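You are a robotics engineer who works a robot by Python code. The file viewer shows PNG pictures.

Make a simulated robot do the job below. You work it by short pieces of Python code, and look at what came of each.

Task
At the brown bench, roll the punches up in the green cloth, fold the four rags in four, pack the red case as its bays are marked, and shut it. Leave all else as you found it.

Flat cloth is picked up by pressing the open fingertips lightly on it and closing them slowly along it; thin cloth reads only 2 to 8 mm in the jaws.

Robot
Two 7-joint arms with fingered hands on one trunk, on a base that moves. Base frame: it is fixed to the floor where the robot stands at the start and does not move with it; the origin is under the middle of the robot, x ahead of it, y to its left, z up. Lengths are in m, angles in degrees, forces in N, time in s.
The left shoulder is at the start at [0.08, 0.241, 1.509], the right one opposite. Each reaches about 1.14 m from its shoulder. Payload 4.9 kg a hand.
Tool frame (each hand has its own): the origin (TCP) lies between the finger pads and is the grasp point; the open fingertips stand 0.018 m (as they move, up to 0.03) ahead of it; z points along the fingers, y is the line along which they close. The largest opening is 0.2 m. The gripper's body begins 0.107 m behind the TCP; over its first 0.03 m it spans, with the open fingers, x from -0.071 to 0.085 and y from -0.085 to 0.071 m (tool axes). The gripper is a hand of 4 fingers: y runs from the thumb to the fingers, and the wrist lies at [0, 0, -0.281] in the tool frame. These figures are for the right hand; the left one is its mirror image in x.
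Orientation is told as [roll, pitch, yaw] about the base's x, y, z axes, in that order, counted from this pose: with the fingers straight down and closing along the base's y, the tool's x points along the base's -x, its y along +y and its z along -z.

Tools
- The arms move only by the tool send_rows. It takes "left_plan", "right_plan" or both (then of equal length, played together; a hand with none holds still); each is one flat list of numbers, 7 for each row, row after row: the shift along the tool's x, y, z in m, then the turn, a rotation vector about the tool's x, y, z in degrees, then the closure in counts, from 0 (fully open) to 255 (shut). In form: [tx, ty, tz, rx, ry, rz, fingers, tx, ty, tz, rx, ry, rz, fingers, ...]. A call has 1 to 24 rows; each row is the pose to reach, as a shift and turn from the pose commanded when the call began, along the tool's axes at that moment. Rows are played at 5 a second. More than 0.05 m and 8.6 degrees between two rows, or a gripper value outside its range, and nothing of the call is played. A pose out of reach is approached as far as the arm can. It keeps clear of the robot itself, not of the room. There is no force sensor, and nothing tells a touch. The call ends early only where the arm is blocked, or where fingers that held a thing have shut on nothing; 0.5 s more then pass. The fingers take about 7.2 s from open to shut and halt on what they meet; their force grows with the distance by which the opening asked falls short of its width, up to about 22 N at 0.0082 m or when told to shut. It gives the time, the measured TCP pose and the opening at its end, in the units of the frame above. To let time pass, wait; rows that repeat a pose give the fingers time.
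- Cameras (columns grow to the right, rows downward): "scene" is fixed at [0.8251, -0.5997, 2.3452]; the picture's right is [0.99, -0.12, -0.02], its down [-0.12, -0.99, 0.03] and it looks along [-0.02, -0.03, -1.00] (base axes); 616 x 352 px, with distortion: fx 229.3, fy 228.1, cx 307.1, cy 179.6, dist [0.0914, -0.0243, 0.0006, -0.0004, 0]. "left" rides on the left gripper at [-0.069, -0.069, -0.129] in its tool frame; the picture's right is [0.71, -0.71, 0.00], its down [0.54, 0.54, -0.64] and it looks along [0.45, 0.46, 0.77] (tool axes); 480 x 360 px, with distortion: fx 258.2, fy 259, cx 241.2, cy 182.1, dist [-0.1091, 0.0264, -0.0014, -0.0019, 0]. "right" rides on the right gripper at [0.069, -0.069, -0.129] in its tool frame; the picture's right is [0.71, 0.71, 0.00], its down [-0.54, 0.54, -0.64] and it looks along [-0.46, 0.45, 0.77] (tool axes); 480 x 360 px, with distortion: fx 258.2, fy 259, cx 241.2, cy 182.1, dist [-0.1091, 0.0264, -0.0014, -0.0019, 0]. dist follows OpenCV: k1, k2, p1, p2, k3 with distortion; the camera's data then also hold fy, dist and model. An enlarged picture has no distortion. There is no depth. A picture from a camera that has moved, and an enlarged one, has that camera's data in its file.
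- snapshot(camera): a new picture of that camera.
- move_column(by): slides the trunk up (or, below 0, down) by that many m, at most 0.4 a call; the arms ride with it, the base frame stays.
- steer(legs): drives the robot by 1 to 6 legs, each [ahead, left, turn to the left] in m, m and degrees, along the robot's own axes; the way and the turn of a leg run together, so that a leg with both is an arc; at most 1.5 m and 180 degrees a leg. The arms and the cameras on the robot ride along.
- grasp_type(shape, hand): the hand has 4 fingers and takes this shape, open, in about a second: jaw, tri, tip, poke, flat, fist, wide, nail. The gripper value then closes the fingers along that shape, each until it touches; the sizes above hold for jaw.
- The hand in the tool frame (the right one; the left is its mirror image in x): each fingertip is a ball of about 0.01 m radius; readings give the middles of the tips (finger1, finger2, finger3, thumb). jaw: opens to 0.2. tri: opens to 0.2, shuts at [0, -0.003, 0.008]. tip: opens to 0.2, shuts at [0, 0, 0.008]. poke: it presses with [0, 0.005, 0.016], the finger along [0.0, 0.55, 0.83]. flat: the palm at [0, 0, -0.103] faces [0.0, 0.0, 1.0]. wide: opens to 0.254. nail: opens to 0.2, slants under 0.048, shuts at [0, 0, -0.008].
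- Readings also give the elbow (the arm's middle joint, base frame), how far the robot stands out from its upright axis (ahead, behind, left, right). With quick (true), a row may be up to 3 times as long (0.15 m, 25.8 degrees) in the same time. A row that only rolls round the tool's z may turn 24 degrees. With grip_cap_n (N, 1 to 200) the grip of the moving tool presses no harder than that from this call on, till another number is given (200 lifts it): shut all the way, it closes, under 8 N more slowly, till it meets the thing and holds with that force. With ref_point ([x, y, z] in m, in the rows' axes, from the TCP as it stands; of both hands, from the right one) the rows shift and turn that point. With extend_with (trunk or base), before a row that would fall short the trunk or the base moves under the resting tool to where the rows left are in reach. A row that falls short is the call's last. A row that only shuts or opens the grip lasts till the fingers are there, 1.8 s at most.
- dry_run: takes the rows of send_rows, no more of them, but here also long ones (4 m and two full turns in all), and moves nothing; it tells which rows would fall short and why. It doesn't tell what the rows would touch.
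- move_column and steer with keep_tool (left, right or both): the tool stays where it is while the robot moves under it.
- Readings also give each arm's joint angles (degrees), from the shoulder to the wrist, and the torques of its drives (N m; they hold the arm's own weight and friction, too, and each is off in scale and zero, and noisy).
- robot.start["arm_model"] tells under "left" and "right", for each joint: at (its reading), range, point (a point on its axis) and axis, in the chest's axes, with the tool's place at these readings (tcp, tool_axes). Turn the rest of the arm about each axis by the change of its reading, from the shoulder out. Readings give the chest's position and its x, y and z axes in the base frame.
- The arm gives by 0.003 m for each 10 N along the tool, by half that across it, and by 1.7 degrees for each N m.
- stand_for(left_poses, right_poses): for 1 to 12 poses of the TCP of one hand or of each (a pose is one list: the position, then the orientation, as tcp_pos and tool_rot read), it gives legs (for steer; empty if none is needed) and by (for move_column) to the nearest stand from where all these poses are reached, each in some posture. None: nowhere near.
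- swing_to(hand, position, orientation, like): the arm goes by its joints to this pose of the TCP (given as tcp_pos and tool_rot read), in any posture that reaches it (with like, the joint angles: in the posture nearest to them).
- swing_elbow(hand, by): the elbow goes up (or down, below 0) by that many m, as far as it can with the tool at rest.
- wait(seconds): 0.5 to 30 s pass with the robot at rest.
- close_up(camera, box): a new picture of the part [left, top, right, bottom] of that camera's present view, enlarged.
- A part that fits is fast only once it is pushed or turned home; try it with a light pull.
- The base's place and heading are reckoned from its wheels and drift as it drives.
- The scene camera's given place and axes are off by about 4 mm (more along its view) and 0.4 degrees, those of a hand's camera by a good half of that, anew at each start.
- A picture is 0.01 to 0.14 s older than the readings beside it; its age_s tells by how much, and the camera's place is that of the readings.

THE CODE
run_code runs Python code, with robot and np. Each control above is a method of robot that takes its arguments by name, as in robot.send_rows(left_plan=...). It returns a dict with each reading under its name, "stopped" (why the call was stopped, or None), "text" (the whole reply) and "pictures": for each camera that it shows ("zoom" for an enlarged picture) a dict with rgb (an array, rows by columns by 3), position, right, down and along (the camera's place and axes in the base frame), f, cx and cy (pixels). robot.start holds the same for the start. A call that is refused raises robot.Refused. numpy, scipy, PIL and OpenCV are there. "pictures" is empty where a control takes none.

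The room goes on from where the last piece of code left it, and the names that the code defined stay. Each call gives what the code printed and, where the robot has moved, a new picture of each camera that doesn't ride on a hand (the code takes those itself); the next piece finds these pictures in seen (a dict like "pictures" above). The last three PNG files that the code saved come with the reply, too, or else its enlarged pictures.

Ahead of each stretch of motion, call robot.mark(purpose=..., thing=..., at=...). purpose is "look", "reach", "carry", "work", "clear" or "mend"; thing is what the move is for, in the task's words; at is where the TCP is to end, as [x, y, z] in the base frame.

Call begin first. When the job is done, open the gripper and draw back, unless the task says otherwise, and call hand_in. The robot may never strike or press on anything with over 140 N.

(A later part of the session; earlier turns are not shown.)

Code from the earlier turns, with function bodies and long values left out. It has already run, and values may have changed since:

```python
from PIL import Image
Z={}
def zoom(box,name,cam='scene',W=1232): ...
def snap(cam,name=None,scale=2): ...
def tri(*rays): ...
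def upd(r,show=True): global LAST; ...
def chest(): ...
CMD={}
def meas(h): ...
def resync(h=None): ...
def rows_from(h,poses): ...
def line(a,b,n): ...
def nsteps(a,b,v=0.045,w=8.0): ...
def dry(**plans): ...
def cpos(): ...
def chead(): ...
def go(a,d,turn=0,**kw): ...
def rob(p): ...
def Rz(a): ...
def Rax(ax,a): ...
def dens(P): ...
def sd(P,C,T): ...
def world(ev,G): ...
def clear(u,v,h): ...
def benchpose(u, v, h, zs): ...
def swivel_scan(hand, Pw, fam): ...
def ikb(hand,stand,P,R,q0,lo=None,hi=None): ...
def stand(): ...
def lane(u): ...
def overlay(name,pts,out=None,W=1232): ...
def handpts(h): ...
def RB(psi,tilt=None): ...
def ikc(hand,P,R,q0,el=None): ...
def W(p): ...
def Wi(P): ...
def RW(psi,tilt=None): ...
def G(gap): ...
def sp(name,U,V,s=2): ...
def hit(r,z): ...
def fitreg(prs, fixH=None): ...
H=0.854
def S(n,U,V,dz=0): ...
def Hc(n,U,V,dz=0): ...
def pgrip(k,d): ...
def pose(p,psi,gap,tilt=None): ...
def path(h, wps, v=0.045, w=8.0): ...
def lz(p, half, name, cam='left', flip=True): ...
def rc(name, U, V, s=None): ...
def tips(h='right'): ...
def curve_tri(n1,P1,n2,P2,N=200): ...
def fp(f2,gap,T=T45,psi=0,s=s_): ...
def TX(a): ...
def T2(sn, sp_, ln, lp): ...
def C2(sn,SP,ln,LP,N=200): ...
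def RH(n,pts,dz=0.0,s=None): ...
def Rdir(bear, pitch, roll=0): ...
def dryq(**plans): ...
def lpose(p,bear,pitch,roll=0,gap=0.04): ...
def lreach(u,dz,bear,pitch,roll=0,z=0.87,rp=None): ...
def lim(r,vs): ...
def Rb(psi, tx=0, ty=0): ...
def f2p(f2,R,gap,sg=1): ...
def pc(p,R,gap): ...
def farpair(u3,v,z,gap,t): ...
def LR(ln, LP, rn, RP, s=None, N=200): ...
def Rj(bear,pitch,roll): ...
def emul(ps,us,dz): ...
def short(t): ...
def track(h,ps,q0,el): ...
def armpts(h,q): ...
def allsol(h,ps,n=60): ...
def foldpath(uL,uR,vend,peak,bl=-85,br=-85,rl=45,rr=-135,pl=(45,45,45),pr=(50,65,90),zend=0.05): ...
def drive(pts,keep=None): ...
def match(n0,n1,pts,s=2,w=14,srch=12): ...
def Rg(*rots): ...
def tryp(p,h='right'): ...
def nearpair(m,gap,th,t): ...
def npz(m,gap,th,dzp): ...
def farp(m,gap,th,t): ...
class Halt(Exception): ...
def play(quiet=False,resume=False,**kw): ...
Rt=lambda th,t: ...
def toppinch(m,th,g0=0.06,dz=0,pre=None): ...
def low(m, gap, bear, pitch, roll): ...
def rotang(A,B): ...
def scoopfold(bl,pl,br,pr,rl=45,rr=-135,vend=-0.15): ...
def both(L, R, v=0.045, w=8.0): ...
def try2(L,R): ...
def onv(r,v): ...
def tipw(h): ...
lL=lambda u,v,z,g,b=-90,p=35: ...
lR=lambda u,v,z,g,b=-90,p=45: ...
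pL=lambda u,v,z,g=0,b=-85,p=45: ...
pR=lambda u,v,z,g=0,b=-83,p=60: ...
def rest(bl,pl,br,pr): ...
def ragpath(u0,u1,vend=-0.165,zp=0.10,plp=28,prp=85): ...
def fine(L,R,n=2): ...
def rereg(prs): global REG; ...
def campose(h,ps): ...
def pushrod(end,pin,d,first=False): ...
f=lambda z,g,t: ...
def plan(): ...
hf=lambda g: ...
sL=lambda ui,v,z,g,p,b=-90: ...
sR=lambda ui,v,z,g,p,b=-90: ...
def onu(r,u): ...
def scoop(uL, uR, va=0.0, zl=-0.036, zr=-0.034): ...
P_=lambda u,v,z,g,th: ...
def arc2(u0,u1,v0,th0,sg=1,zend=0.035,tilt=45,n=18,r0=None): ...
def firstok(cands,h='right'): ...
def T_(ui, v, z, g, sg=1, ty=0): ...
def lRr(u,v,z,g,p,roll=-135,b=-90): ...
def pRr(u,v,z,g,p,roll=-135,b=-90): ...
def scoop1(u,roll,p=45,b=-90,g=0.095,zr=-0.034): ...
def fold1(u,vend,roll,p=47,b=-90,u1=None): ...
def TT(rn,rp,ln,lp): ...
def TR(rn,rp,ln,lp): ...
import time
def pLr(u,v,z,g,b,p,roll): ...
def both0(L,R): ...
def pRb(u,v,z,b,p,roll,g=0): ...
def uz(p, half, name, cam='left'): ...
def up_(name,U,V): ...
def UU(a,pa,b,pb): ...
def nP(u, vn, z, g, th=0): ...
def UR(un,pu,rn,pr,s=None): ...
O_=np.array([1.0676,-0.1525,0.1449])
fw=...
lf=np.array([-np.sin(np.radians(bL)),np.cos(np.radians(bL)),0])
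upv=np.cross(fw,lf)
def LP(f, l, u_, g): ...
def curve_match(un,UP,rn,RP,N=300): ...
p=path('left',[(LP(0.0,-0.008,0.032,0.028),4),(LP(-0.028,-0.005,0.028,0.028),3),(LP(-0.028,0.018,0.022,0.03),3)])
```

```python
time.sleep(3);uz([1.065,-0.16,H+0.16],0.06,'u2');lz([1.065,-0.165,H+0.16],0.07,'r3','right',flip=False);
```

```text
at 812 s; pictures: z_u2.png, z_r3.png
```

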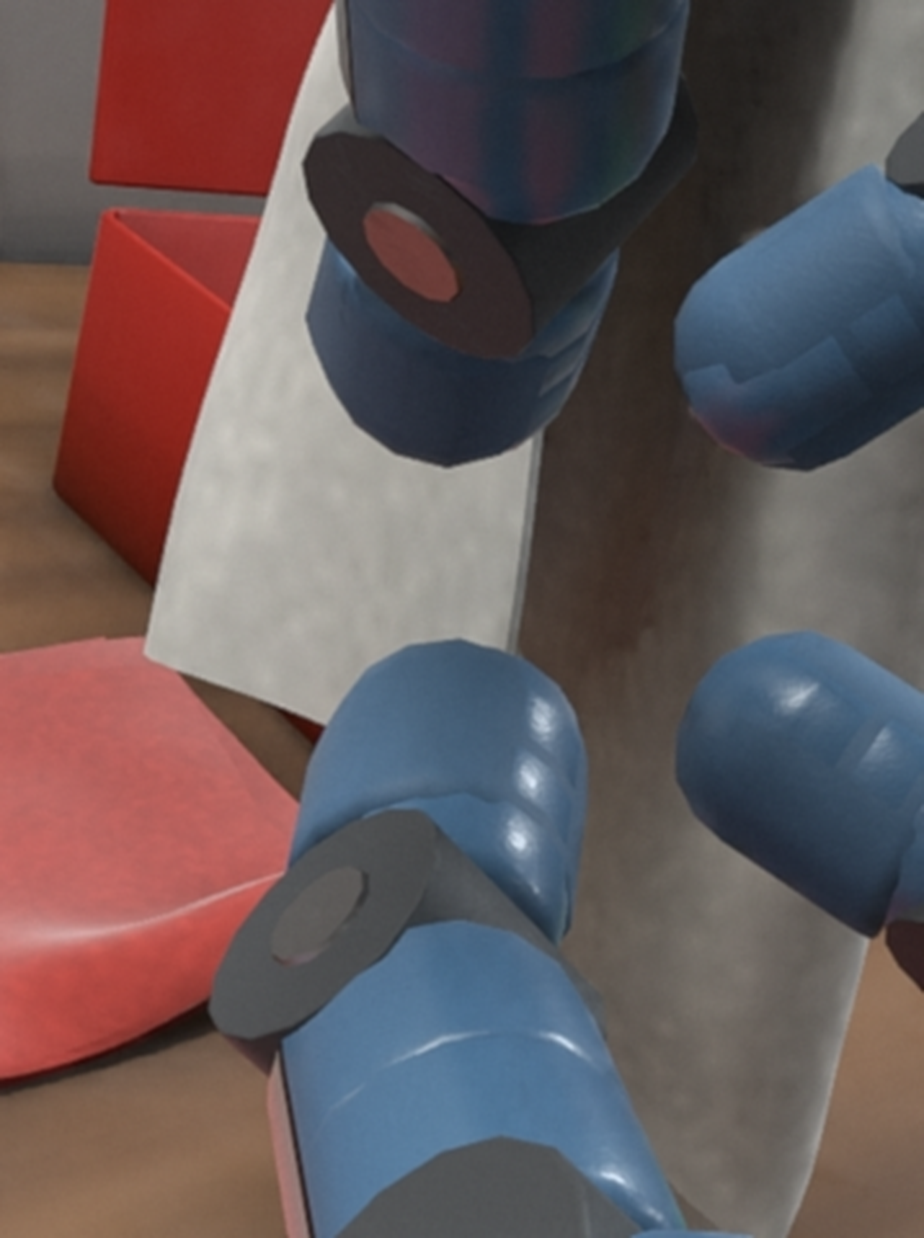

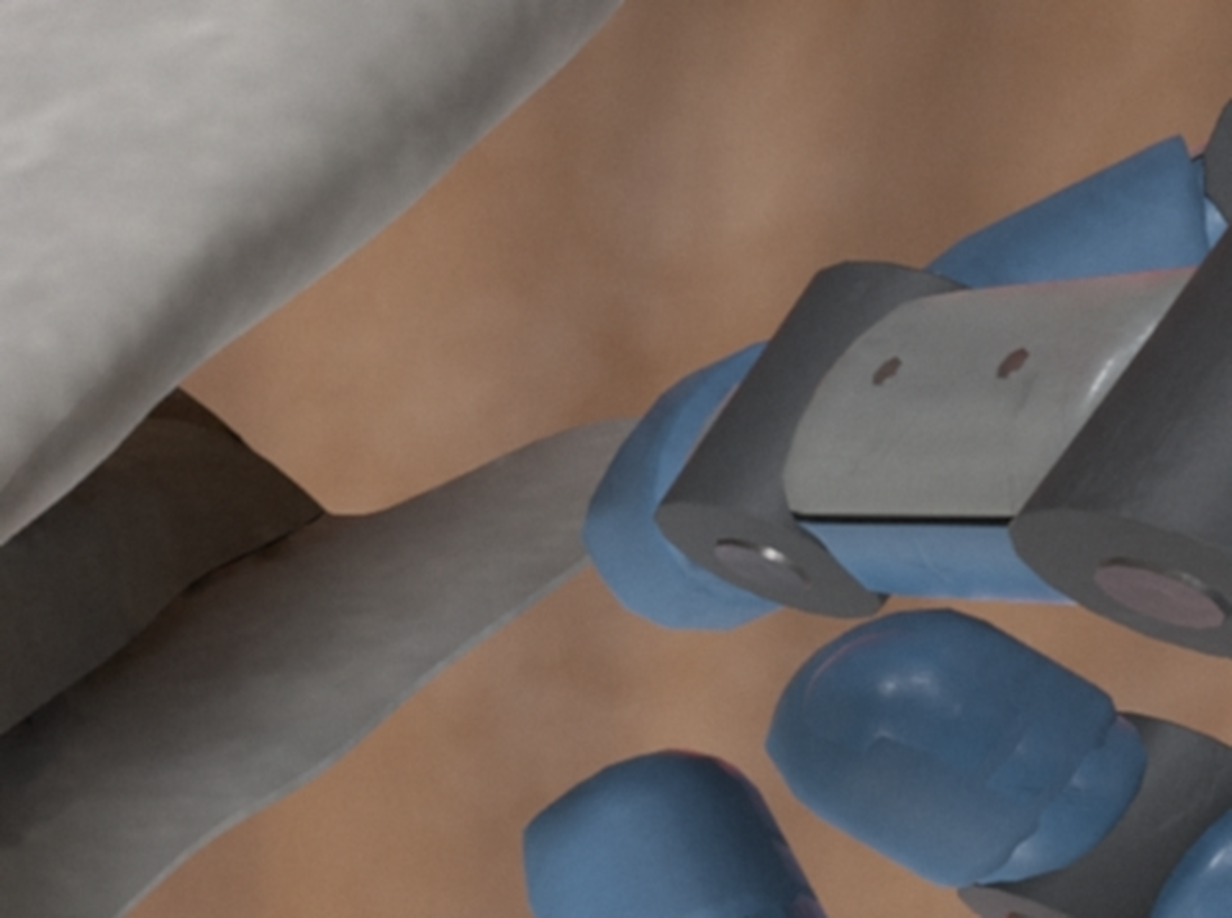

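```python
def cm2(un,UP,rn,RP,N=300):
    UP=np.array(UP,float);c=np.r_[0,np.cumsum(np.linalg.norm(np.diff(UP,axis=0),axis=1))];t=np.linspace(0,c[-1],N);Q=np.c_[np.interp(t,c,UP[:,0]),np.interp(t,c,UP[:,1])]
    R2=[up_(un,*q) for q in Q];out=[]
    for p in RP:
        r1=rc(rn,p[0],p[1]);res=[tri(r1,r) for r in R2];k=int(np.argmin([e[0] for _,e in res]));out.append(Wi(res[k][0])-[0,0,H]);print(p,out[-1].round(4),round(res[k][1][0],4),Q[k].round())
    return out
o=cm2('u2',[(555,300),(540,430),(512,650),(495,790)],'r3',[(585,562),(520,610),(450,660)])
o+=cm2('u2',[(146,655),(325,725),(495,790)],'r3',[(630,419),(560,433),(450,484)])
print([((q-O_)@np.array([fw,lf,upv]).T).round(4) for q in o])
```

```text
(585, 562) [ 1.0632 -0.1601  0.1798] 0.0 [540. 431.]
(520, 610) [ 1.0627 -0.1634  0.1909] 0.0 [554. 310.]
(450, 660) [ 1.0639 -0.1666  0.193 ] 0.0033 [555. 300.]
(630, 419) [ 1.0645 -0.1642  0.1408] 0.0 [408. 757.]
(560, 433) [ 1.0658 -0.1715  0.139 ] 0.0 [356. 737.]
(450, 484) [ 1.0708 -0.1833  0.1375] 0.0 [254. 697.]
[array([-0.0092, -0.0033,  0.0346]), array([-0.0115, -0.0034,  0.046 ]), array([-0.0098, -0.0017,  0.0493]), array([ 0.0126, -0.0014,  0.002 ]), array([0.0196, 0.0009, 0.0037]), array([0.0299, 0.0075, 0.0076])]
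at 812 s; pictures: none, as the robot has not moved
```

```python
def LC(f,l,u_,g):return LP(f,l+hf(g),u_,g)
p=path('left',[(LC(-0.015,-0.001,0.02,0.03),2),(LC(0.011,0.0,0.02,0.03),3),(LC(0.012,-0.001,0.02,0.0),8)])
if tryp(p,'left'):
    play(left=p,resume=True,grip_cap_n=14);print(tipw('left'))
    uz([1.065,-0.16,H+0.16],0.06,'u2');lz([1.065,-0.165,H+0.16],0.07,'r3','right',flip=False);
```

```text
left t 815.6 tcp [ 1.0646 -0.1653  1.0151] err [-0.2 -0.1  0.4] gap 0.0189 q [-69.9, 71.5, -114.8, 41.1, 4.7, 24.4, -57.3]
[[ 1.073  -0.1661  0.152 ]
 [ 1.0552 -0.1643  0.1522]
 [ 1.056  -0.1708  0.1655]
 [ 1.0722 -0.1754  0.167 ]]
at 816 s; pictures: scene, z_u2.png, z_r3.png
```

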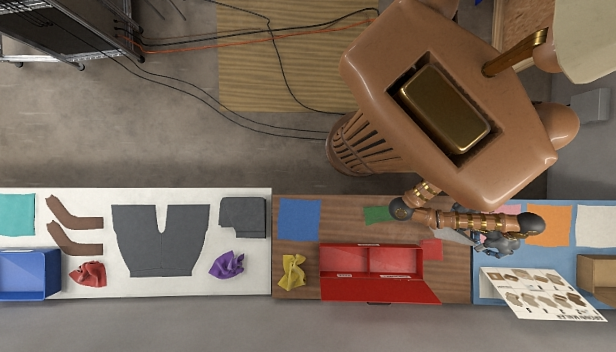

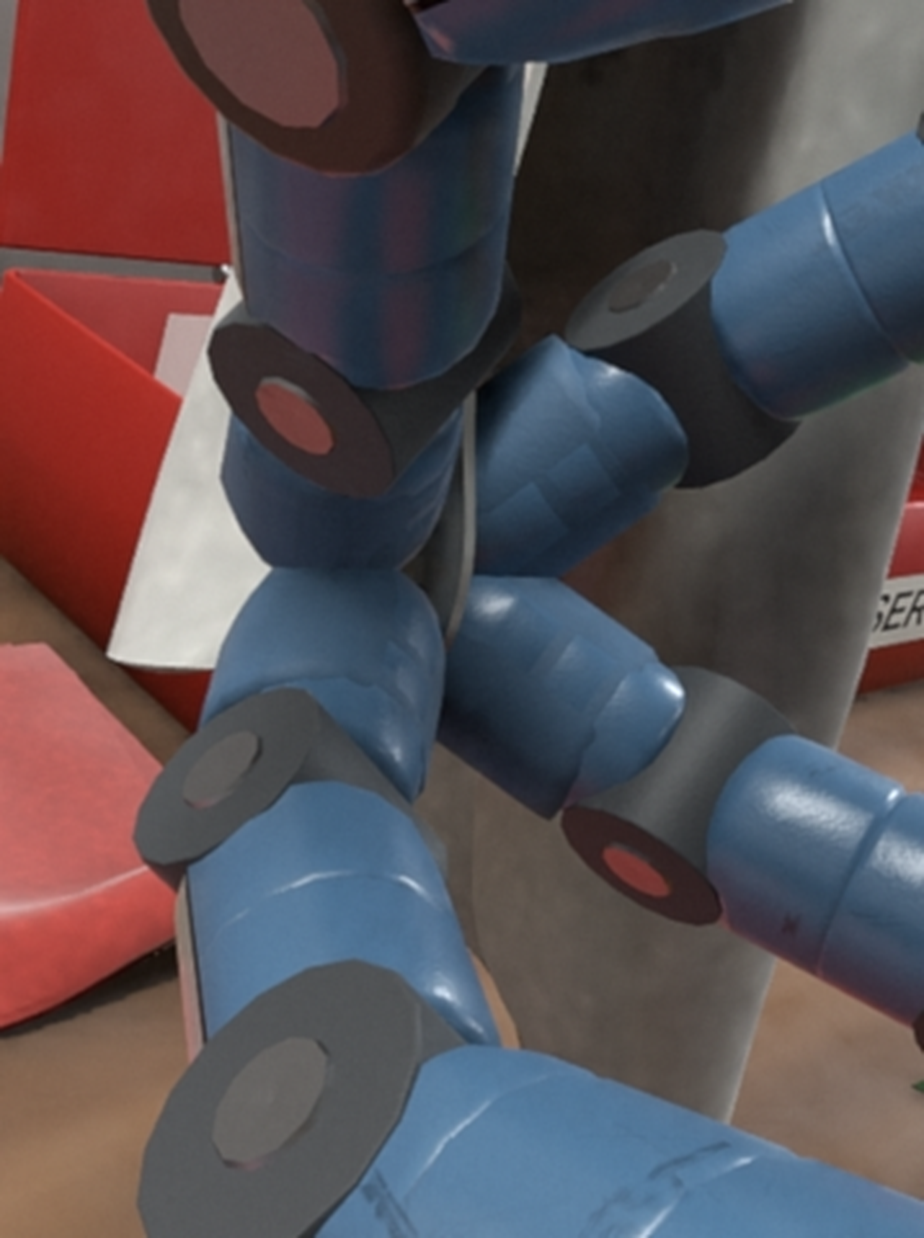

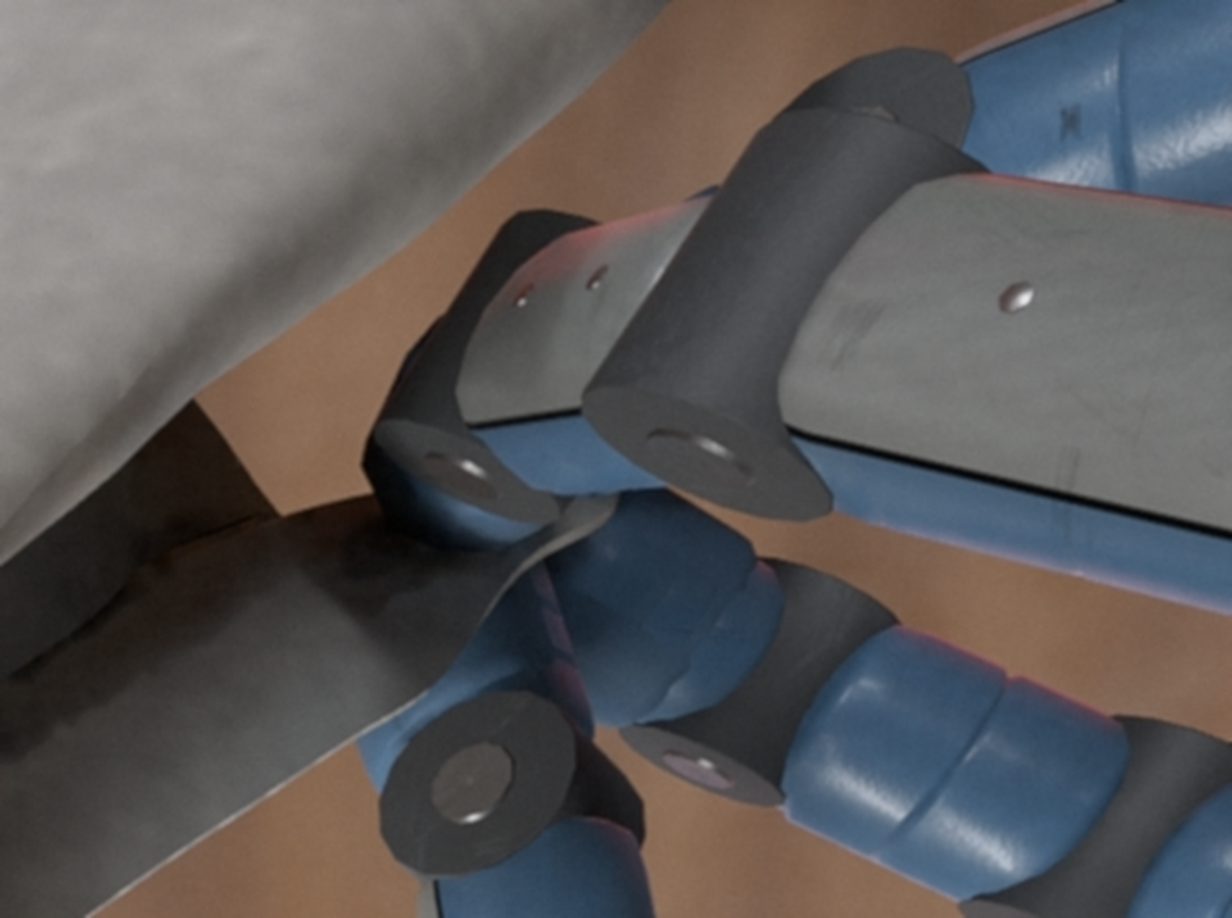

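```python
uL,uR=0.968,1.195;rr=115
for pr,v0 in ((45,-0.03),(35,-0.03),(45,-0.06)):
    Lw=[(pLr(1.02,-0.15,0.215,0,-92,22,115),4),(pLr(0.975,-0.12,0.27,0,-88,17,75),6),(pL(uL,v0,0.275,0,-88,15),6),pL(uL,v0-0.06,0.2,0,-88,18),pL(uL,-0.18,0.1,0,-88,28),pL(uL,-0.1,0.06,0,-88,30),pL(uL,-0.045,0.025,0,-88,35)]
    Rw=[pRb(1.10,-0.2,0.375,-88,52,-160),pRb(1.17,-0.16,0.33,-88,48,-215),pRb(uR,v0,0.275,-88,pr,rr),pRb(uR,v0-0.06,0.2,-88,60,rr),pRb(uR,-0.18,0.1,-88,80,rr),pRb(uR,-0.1,0.06,-88,72,rr),pRb(uR,-0.045,0.022,-88,60,rr)]
    for k in range(1,8):
        L,R=both(Lw[:k],Rw[:k])
        if not try2(L,R):print('fail at',k);break
    else:print('ok')
```

```text
[0, 1, 2, 3, 4, 5, 6, 7, 8, 9, 10, 11, 12, 13, 14, 15, 16, 17, 18] ['right hand would fall short: row 14, 15, 16, 17, 18, 19 (row 14: joint 2, 6 at its end (1 is at the shoulder); short by 0.013 m and 3.0 degrees; another posture of the arm reaches the last pose; with extend_with the robot looks for a place from which the rows are in reach)']
fail at 3
[0, 1, 2, 3, 4, 5, 6, 7, 8, 9, 10, 11, 12, 13, 14, 15, 16, 17, 18] ['right hand would fall short: row 14, 15, 16, 17, 18, 19 (row 14: joint 2, 6 at its end (1 is at the shoulder); short by 0.024 m and 5.0 degrees; the last pose is in reach with the trunk moved by -0.05 m; with extend_with the robot looks for a place from which the rows are in reach)']
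fail at 3
[0, 1, 2, 3, 4, 5, 6, 7, 8, 9, 10, 11, 12, 13, 14, 15, 16, 17, 18] ['right hand would fall short: row 14, 15, 16, 17, 18, 19 (row 14: joint 2, 6 at its end (1 is at the shoulder); short by 0.01 m and 3.0 degrees; another posture of the arm reaches the last pose; with extend_with the robot looks for a place from which the rows are in reach)']
fail at 3
at 816 s; pictures: scene
```

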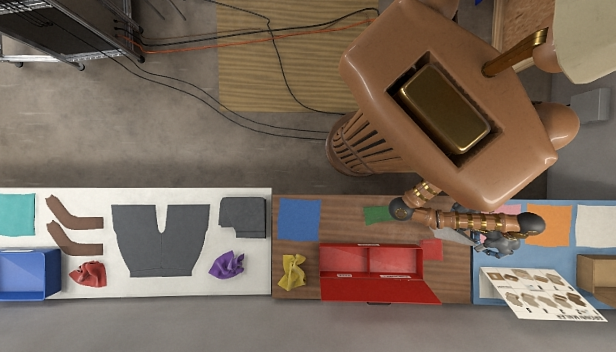

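```python
for br,pr,v0,rr in ((-55,50,-0.03,135),(-40,50,-0.03,135),(-55,60,-0.04,135),(-40,60,-0.04,150)):
    Lw=[(pLr(1.02,-0.15,0.215,0,-92,22,115),4),(pLr(0.975,-0.12,0.27,0,-88,17,75),6),(pL(uL,v0,0.275,0,-88,15),6),pL(uL,v0-0.06,0.2,0,-88,18),pL(uL,-0.18,0.1,0,-88,28),pL(uL,-0.1,0.06,0,-88,30),pL(uL,-0.045,0.025,0,-88,35)]
    Rw=[pRb(1.10,-0.2,0.375,-78,54,-150),pRb(1.17,-0.16,0.33,-62,pr,-195),pRb(uR,v0,0.275,br,pr,rr),pRb(uR,v0-0.06,0.2,br-5,62,rr),pRb(uR,-0.18,0.1,br-10,80,rr),pRb(uR,-0.1,0.06,br-10,72,rr),pRb(uR,-0.045,0.022,br-10,62,rr)]
    for k in range(1,8):
        L,R=both(Lw[:k],Rw[:k])
        if not try2(L,R):print('fail at',k);break
    else:print('ok')
```

```text
[0, 1, 2, 3, 4, 5, 6, 7, 8, 9, 10, 11, 12, 13, 14, 15, 16, 17, 18, 19] ['right hand would fall short: row 16, 17, 18, 19, 20 (row 16: joint 4 at its end (1 is at the shoulder); short by 0.024 m and 6.0 degrees; the last pose is in reach with the trunk moved by 0.3 m; with extend_with the robot looks for a place from which the rows are in reach)']
fail at 3
[0, 1, 2, 3, 4, 5, 6, 7, 8, 9, 10, 11, 12, 13, 14, 15, 16, 17, 18, 19, 20] ['right hand would fall short: row 16, 17, 18, 19, 20, 21 (row 16: joint 4 at its end (1 is at the shoulder); short by 0.02 m and 7.0 degrees; the last pose is in reach with the trunk moved by 0.3 m; with extend_with the robot looks for a place from which the rows are in reach)']
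fail at 3
[0, 1, 2, 3, 4, 5, 6, 7, 8, 9, 10, 11, 12, 13, 14, 15, 16, 17, 18, 19] ['right hand would fall short: row 19, 20 (row 19: joint 4 at its end (1 is at the shoulder); short by 0.021 m and 6.0 degrees; the last pose is in reach with the trunk moved by -0.3 m; with extend_with the robot looks for a place from which the rows are in reach)']
fail at 3
[0, 1, 2, 3, 4, 5, 6, 7, 8, 9, 10, 11, 12, 13, 14, 15, 16, 17, 18, 19] ['right hand would fall short: row 19, 20 (row 19: joint 4 at its end (1 is at the shoulder); short by 0.021 m and 6.0 degrees; the last pose is in reach with the trunk moved by -0.3 m; with extend_with the robot looks for a place from which the rows are in reach)']
fail at 3
at 816 s; pictures: scene
```

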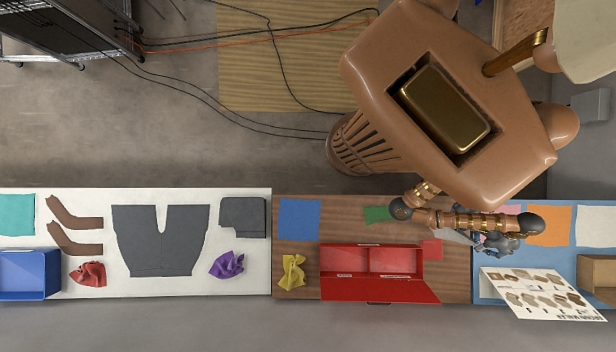

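```python
rr=118
for dz in (0.08,0.12,0.16):
  for br,pr,v0 in ((-80,52,-0.03),):
    Lw=[(pLr(1.02,-0.15,0.215-dz,0,-92,22,115),4),(pLr(0.975,-0.12,0.27-dz,0,-88,17,75),6),(pL(uL,v0,0.275-dz,0,-88,17),6),pL(uL,v0-0.06,0.2-dz,0,-88,22),pL(uL,-0.18,0.1-dz,0,-88,34),pL(uL,-0.1,0.06-dz,0,-88,35),pL(uL,-0.045,0.025-dz,0,-88,36)]
    Rw=[pRb(1.10,-0.2,0.375-dz,-86,54,-158),pRb(1.17,-0.16,0.33-dz,br,pr,-210),pRb(uR,v0,0.275-dz,br,pr,rr),pRb(uR,v0-0.06,0.2-dz,br,64,rr),pRb(uR,-0.18,0.1-dz,br,80,rr),pRb(uR,-0.1,0.06-dz,br,72,rr),pRb(uR,-0.045,0.022-dz,br,62,rr)]
    for k in range(1,8):
        L,R=both(Lw[:k],Rw[:k])
        if not try2(L,R):print(dz,'fail at',k);break
    else:print(dz,'ok')
```

```text
0.08 ok
0.12 ok
[0, 2, 4, 6, 8, 10, 12, 14, 16, 18, 20, 22, 24, 26] ['left hand would fall short: row 14 (row 14: the arm is stretched; short by 0.018 m and 2.0 degrees; the last pose is in reach with the trunk moved by -0.15 m; with extend_with the robot looks for a place from which the rows are in reach)']
0.16 fail at 5
at 816 s; pictures: scene
```

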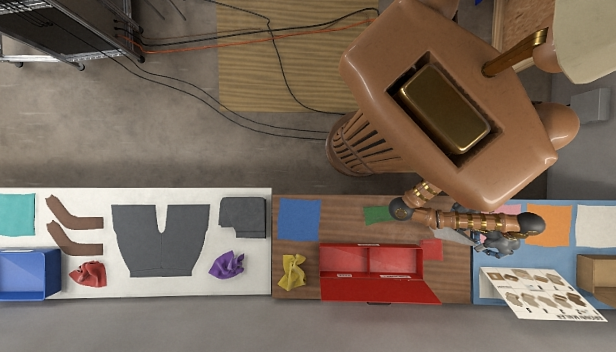

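```python
robot.mark(purpose='work',thing='white rag',at=[float(x) for x in W([uR,-0.045,H+0.03])])
r=upd(robot.move_column(by=0.09));resync();print(r['chest position'],tipw('left').mean(0),tipw('right').mean(0))
v0=-0.03;br=-80;uR=1.193
Lw=[(pLr(1.02,-0.15,0.265,0,-92,22,115),4),(pLr(0.975,-0.11,0.278,0,-88,17,75),6),(pL(uL,v0,0.275,0,-88,17),7)]
Rw=[pRb(1.10,-0.19,0.425,-86,54,-158),pRb(1.17,-0.14,0.345,br,52,-210),pRb(uR,v0,0.275,br,52,rr)]
L,R=both(Lw,Rw)
if try2(L,R):
    play(left=L,right=R,resume=True);time.sleep(2)
    snap('left','l1');snap('right','r1');lz([1.08,-0.06,H+0.1],0.2,'a1','scene')
```

```text
[1.3157, -0.4062, 1.5989] [ 1.0639 -0.1689  0.2493] [ 1.0379 -0.2022  0.463 ]
left t 822.6 tcp [ 0.9712 -0.0198  1.1324] err [3.8 2.1 1.1] gap 0.0183 q [-32.7, 51.2, -103.8, 91.8, 37.2, -7.6, -31.6]
right t 822.6 tcp [ 1.1905 -0.0236  1.1347] err [-1.4  1.8 -0.6] gap 0.0183 q [-24.4, -55.7, 56.3, 140.4, 6.7, -112.4, -136.8]
at 826 s; pictures: scene, s_l1.png, s_r1.png, z_a1.png
```

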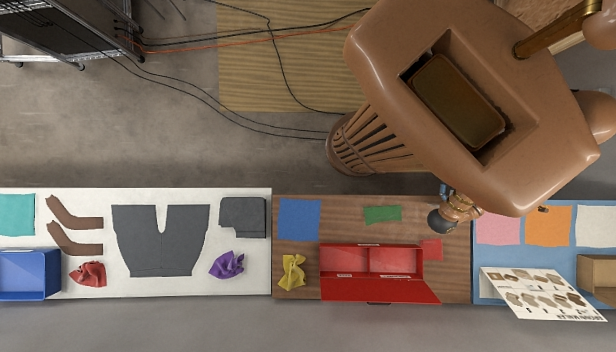

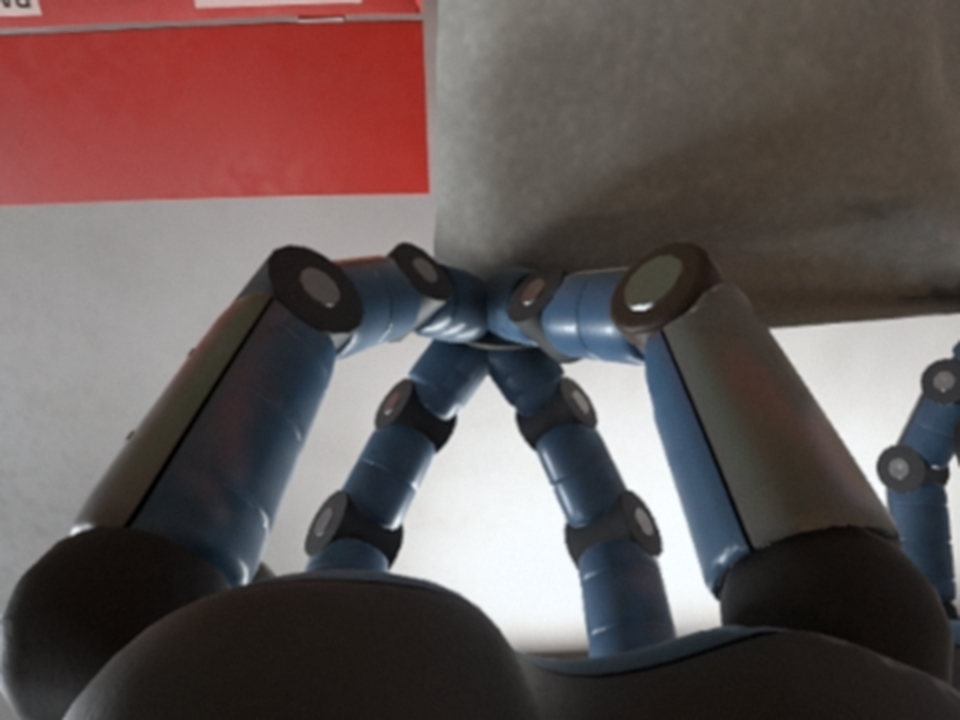

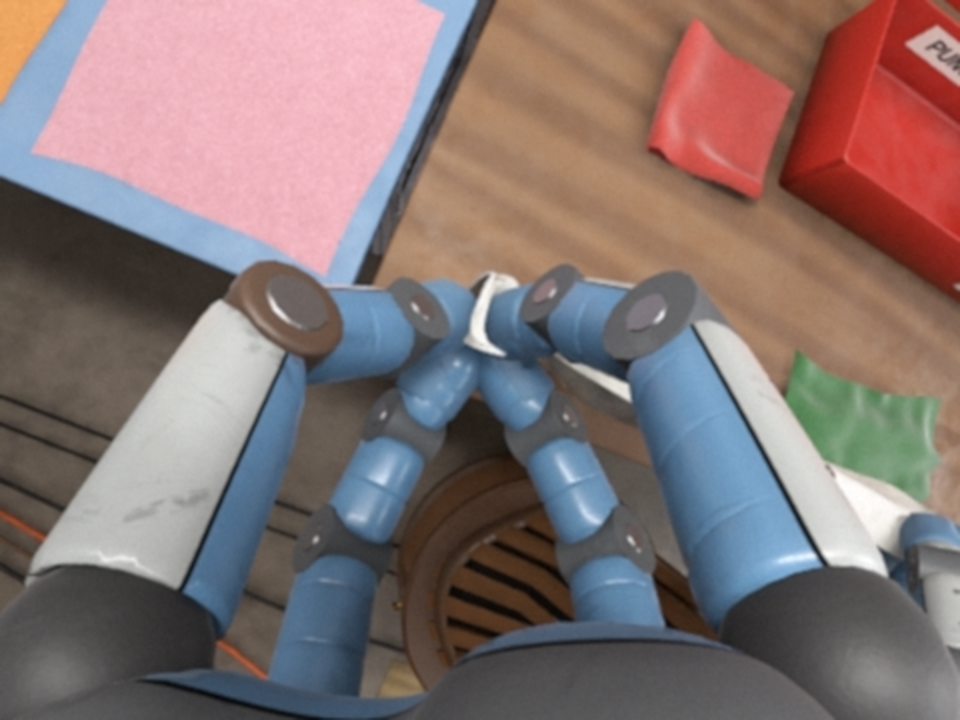

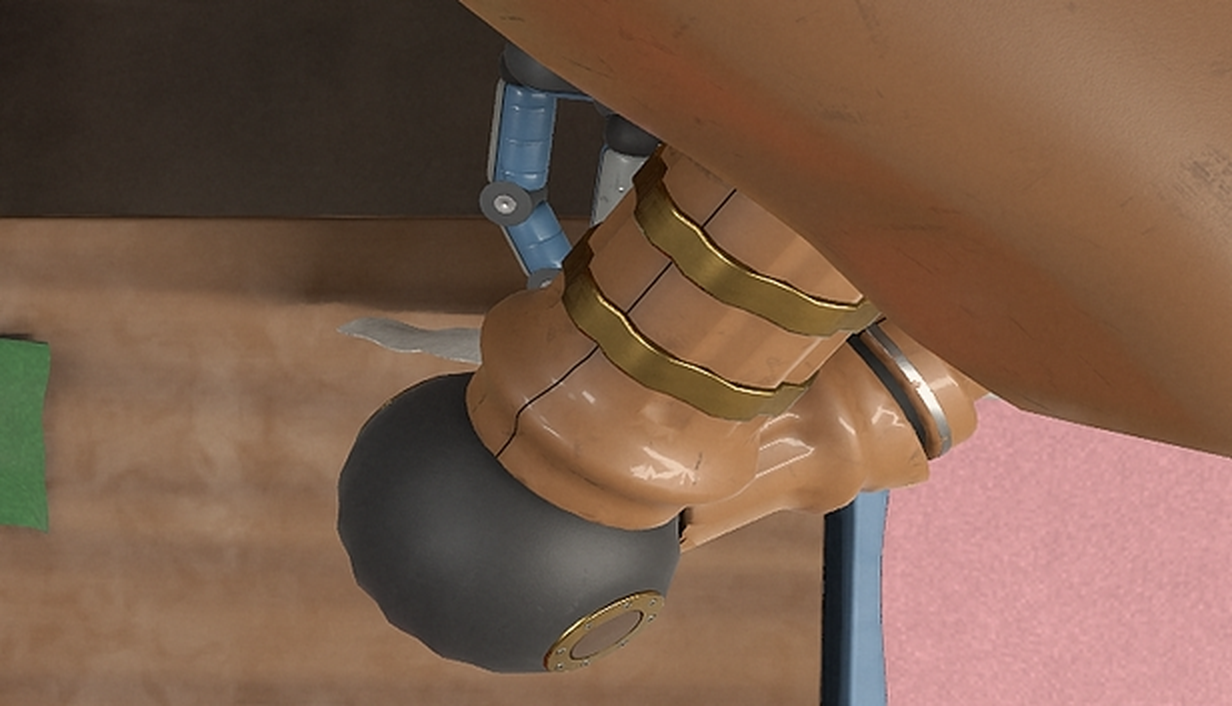

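```python
zoom([200,110,400,260],'r4','right');zoom([360,60,480,200],'l4','left');print(S('a1',336,332,0.025))
```

```text
r4 {'f': 586.5, 'cx': 96.5, 'cy': 171.4} (358, 480, 3)
l4 {'f': 597.5, 'cx': -153.3, 'cy': 312.1} (358, 480, 3)
[ 0.969  -0.0585  0.879 ]
at 826 s; pictures: z_r4.png, z_l4.png
```

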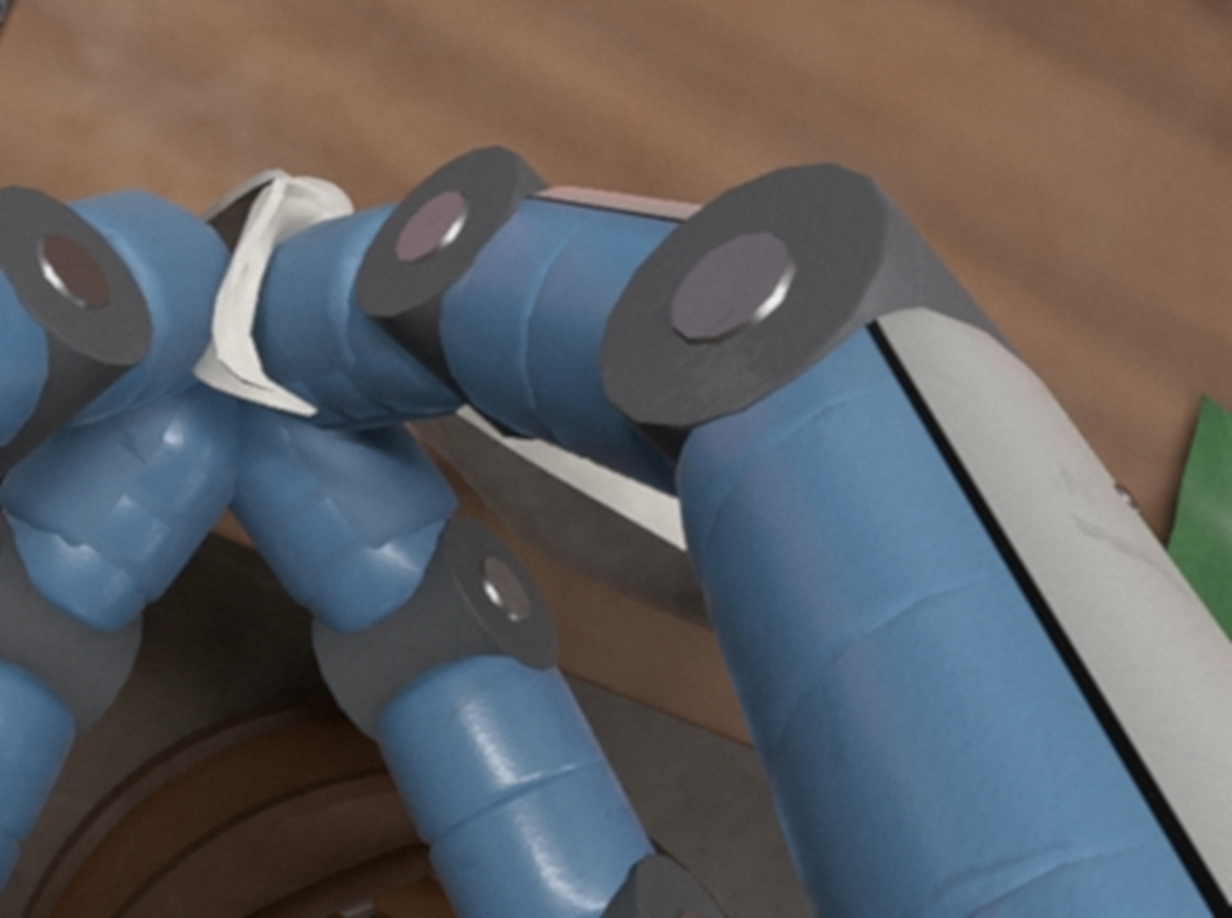

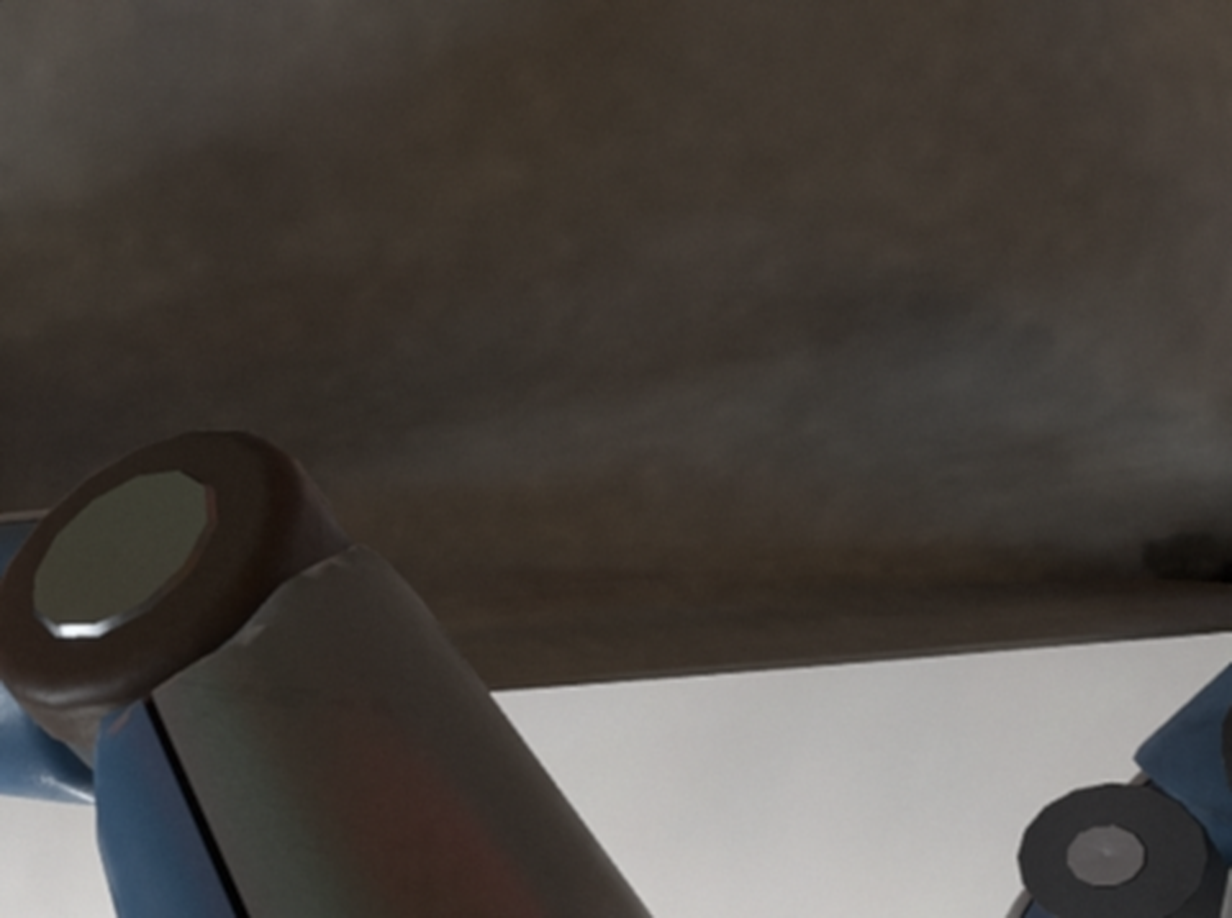

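```python
uR=1.187
Lw=[(pL(uL,-0.035,0.255,0,-88,17),2),(pL(uL,-0.06,0.22,0,-88,20),3),(pL(uL,-0.12,0.158,0,-88,26),5),(pL(uL,-0.178,0.095,0,-88,34),5)]
Rw=[pRb(uR,-0.04,0.255,br,54,rr),pRb(uR,-0.068,0.22,br,60,rr),pRb(uR,-0.13,0.158,br,72,rr),pRb(uR,-0.19,0.095,br,80,rr)]
L,R=both(Lw,Rw)
if try2(L,R):
    play(left=L,right=R,resume=True)
    snap('left','l1');snap('right','r1');lz([1.08,-0.1,H],0.2,'a1','scene')
```

```text
left t 829.4 tcp [ 0.97   -0.1712  0.9531] err [ 2.2 -0.1 -0.4] gap 0.0183 q [-79.0, 62.8, -121.0, 39.9, 54.3, 7.9, -8.8]
right t 829.4 tcp [ 1.1852 -0.1897  0.9574] err [-1.6 -0.8  0.5] gap 0.0174 q [-20.2, -57.2, 68.4, 101.0, 42.7, -75.9, -165.1]
at 830 s; pictures: scene, s_l1.png, s_r1.png, z_a1.png
```

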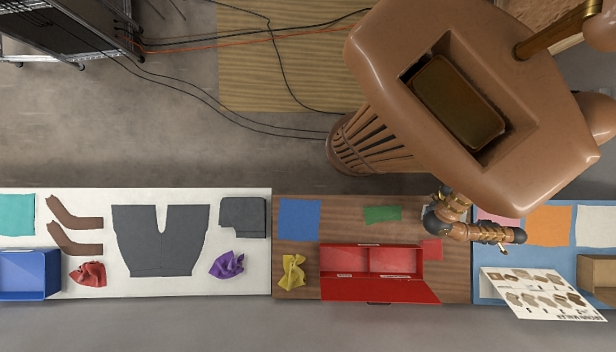

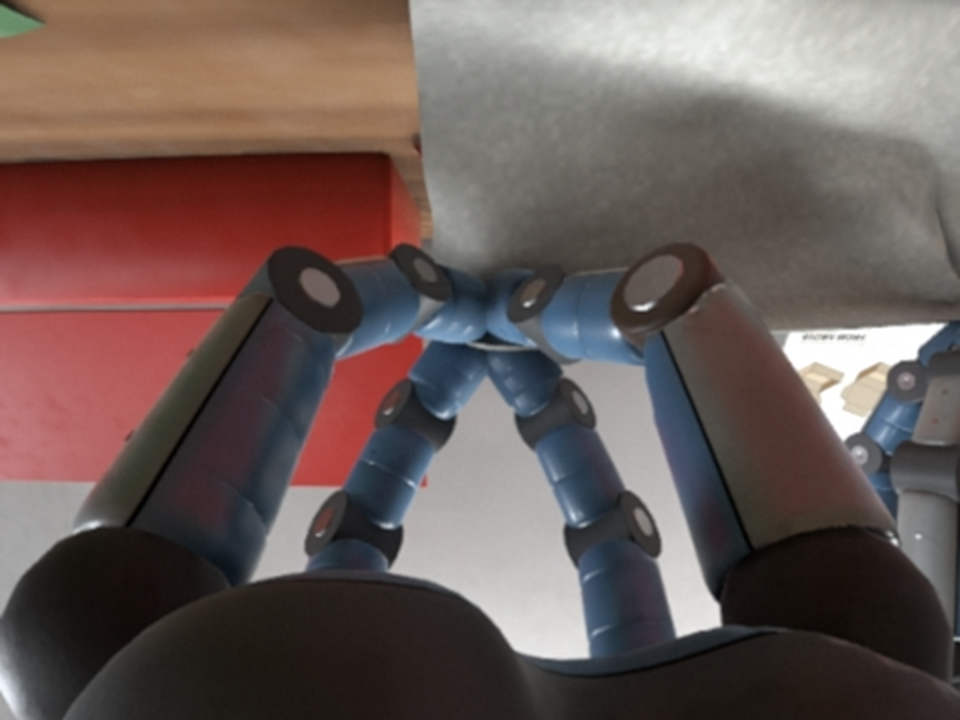

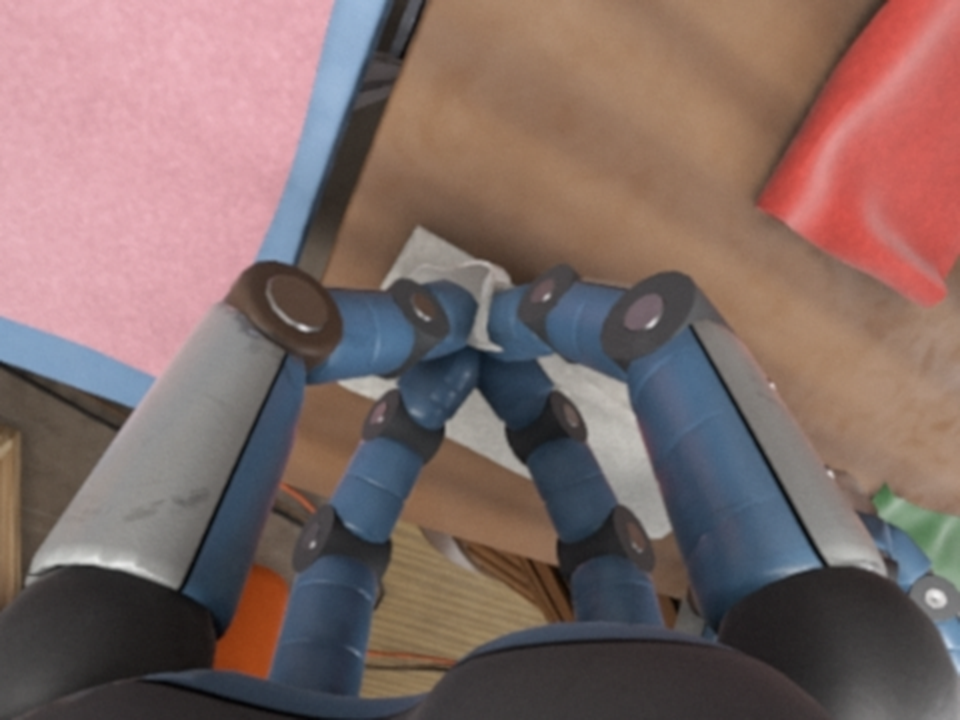

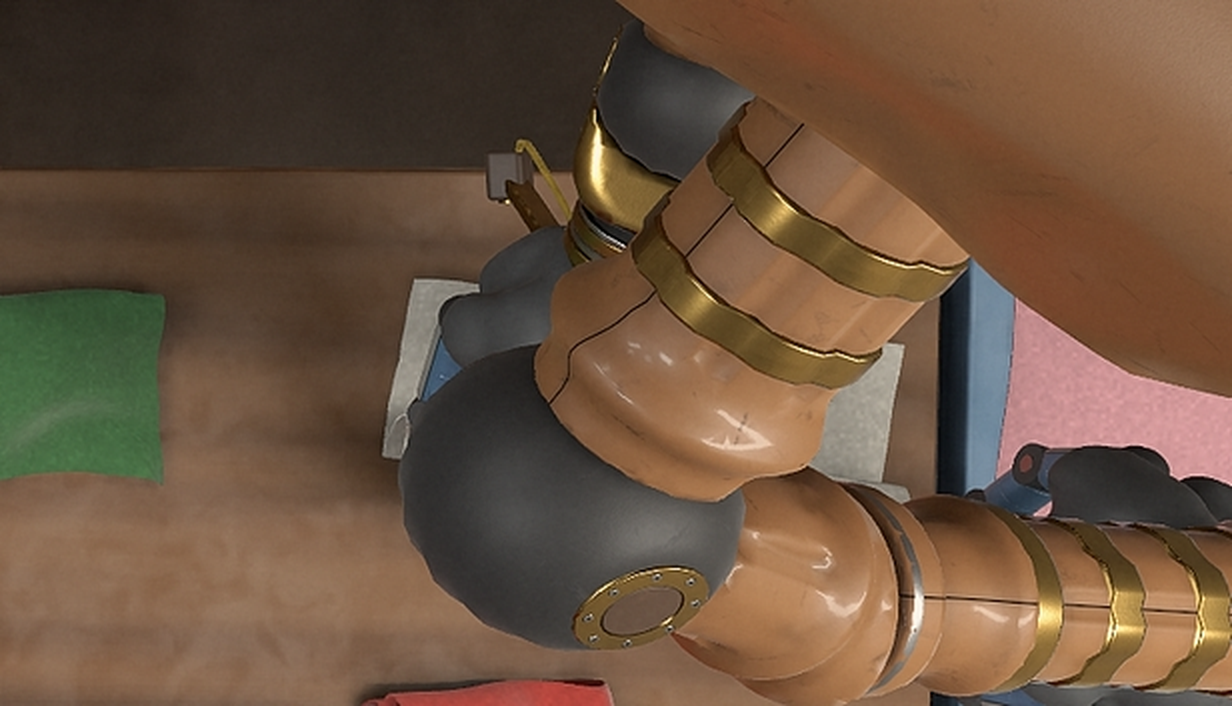

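```python
for p in [(414,279),(383,457),(903,345),(885,480)]:print(p,S('a1',*p).round(4))
RH('r1',[(340,383),(418,226,0.004),(510,280,0.004),(445,435),(660,537),(530,475)],s=2)
lz([0.96,-0.11,H],0.06,'a2','scene');zoom([150,100,290,230],'r4','right');
```

```text
(414, 279) [ 0.9625 -0.0592  0.854 ]
(383, 457) [ 0.9477 -0.1554  0.854 ]
(903, 345) [ 1.2228 -0.0938  0.854 ]
(885, 480) [ 1.215  -0.1665  0.854 ]
(340, 383) [ 1.2144 -0.0882]
(418, 226, 0.004) [ 1.2104 -0.1891]
(510, 280, 0.004) [ 1.1584 -0.1842]
(445, 435) [ 1.1457 -0.0796]
(660, 537) [ 0.9633 -0.058 ]
(530, 475) [ 1.0827 -0.0727]
r4 {'f': 699.8, 'cx': 298.9, 'cy': 226.5} (358, 480, 3)
at 830 s; pictures: z_a2.png, z_r4.png
```

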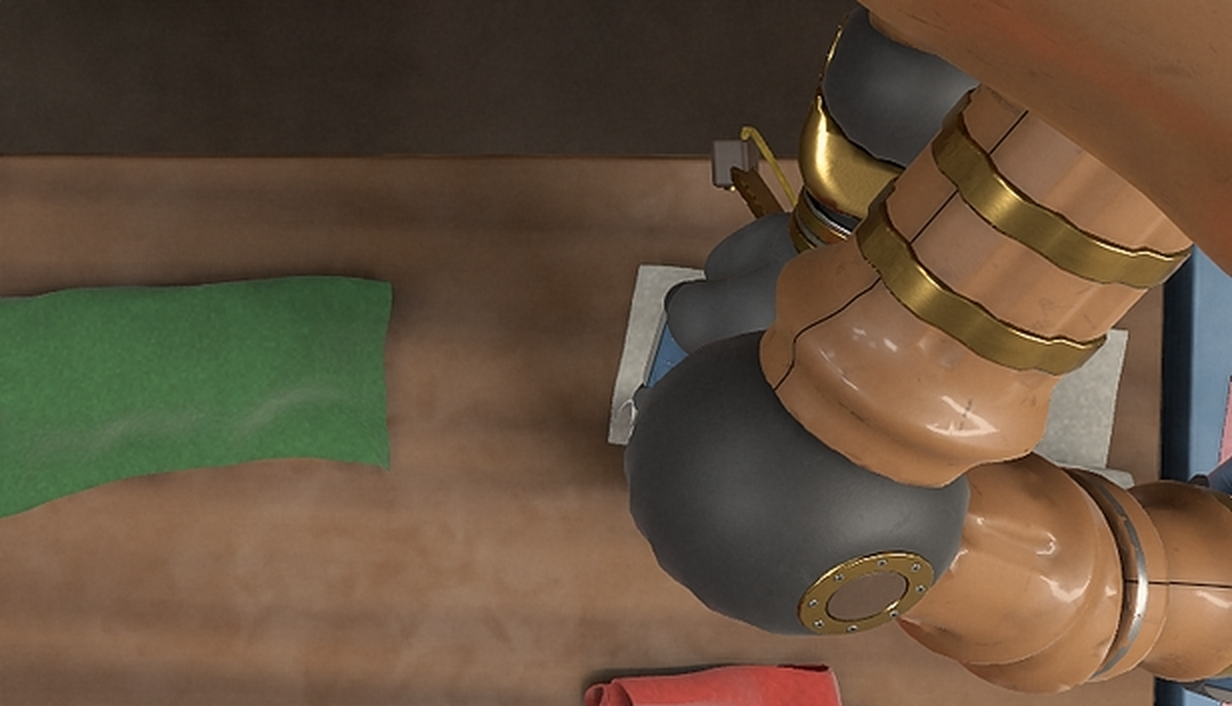

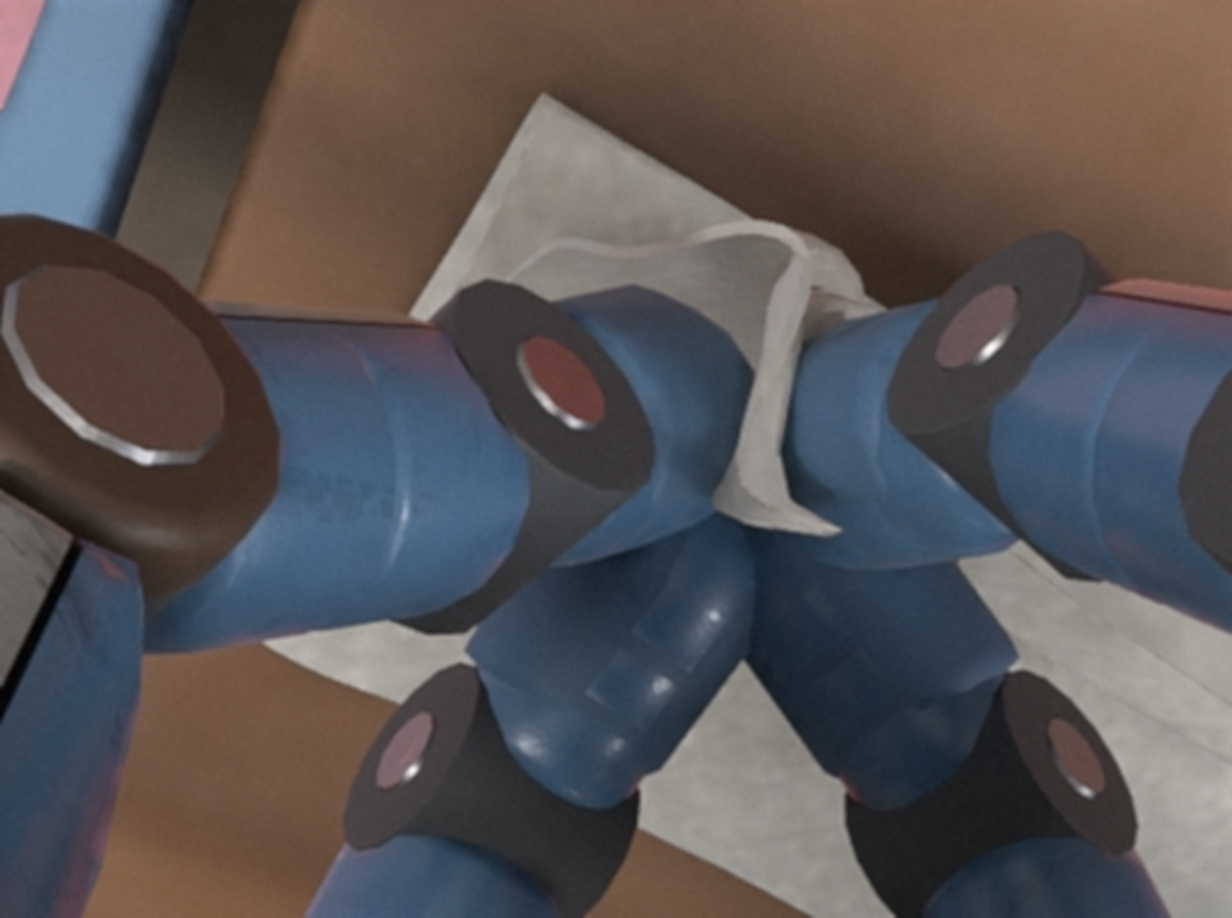

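```python
z=zoom([130,0,310,135],'l4','left')
im=np.array(Image.open('z_l4.png'))[::-1,::-1].astype(float);im=np.clip((im-60)*1.7,0,255).astype(np.uint8);Image.fromarray(im).save('z_l4.png')
z=zoom([210,190,350,295],'r5','right')
im=np.array(Image.open('z_r5.png')).astype(float);im=np.clip((im-90)*2,0,255).astype(np.uint8);Image.fromarray(im).save('z_r5.png')
for p in [(435,240),(425,150),(418,80),(410,0)]:print(p,Wi(hit(sp('l1',*p),H)).round(3),onu(sp('l1',*p),0.955).round(3))
print(campose('left',CMD['left']),campose('right',CMD['right']))
```

```text
l4 {'f': 630.6, 'cx': 295.0, 'cy': 473.3} (358, 480, 3)
r5 {'f': 842.7, 'cx': 106.1, 'cy': -26.0} (358, 480, 3)
(435, 240) [ 0.926 -0.68   0.854] [ 0.955 -0.177  0.068]
(425, 150) [ 0.942 -0.307  0.854] [ 0.955 -0.137  0.052]
(418, 80) [ 0.946 -0.217  0.854] [ 0.955 -0.118  0.043]
(410, 0) [ 0.949 -0.163  0.854] [ 0.955 -0.102  0.036]
(array([ 0.962, -0.01 ,  0.091]), array([ 0.03, -1.  ,  0.1 ])) (array([ 1.227, -0.252,  0.246]), array([-0.26,  0.44, -0.87]))
at 830 s; pictures: z_l4.png, z_r5.png
```

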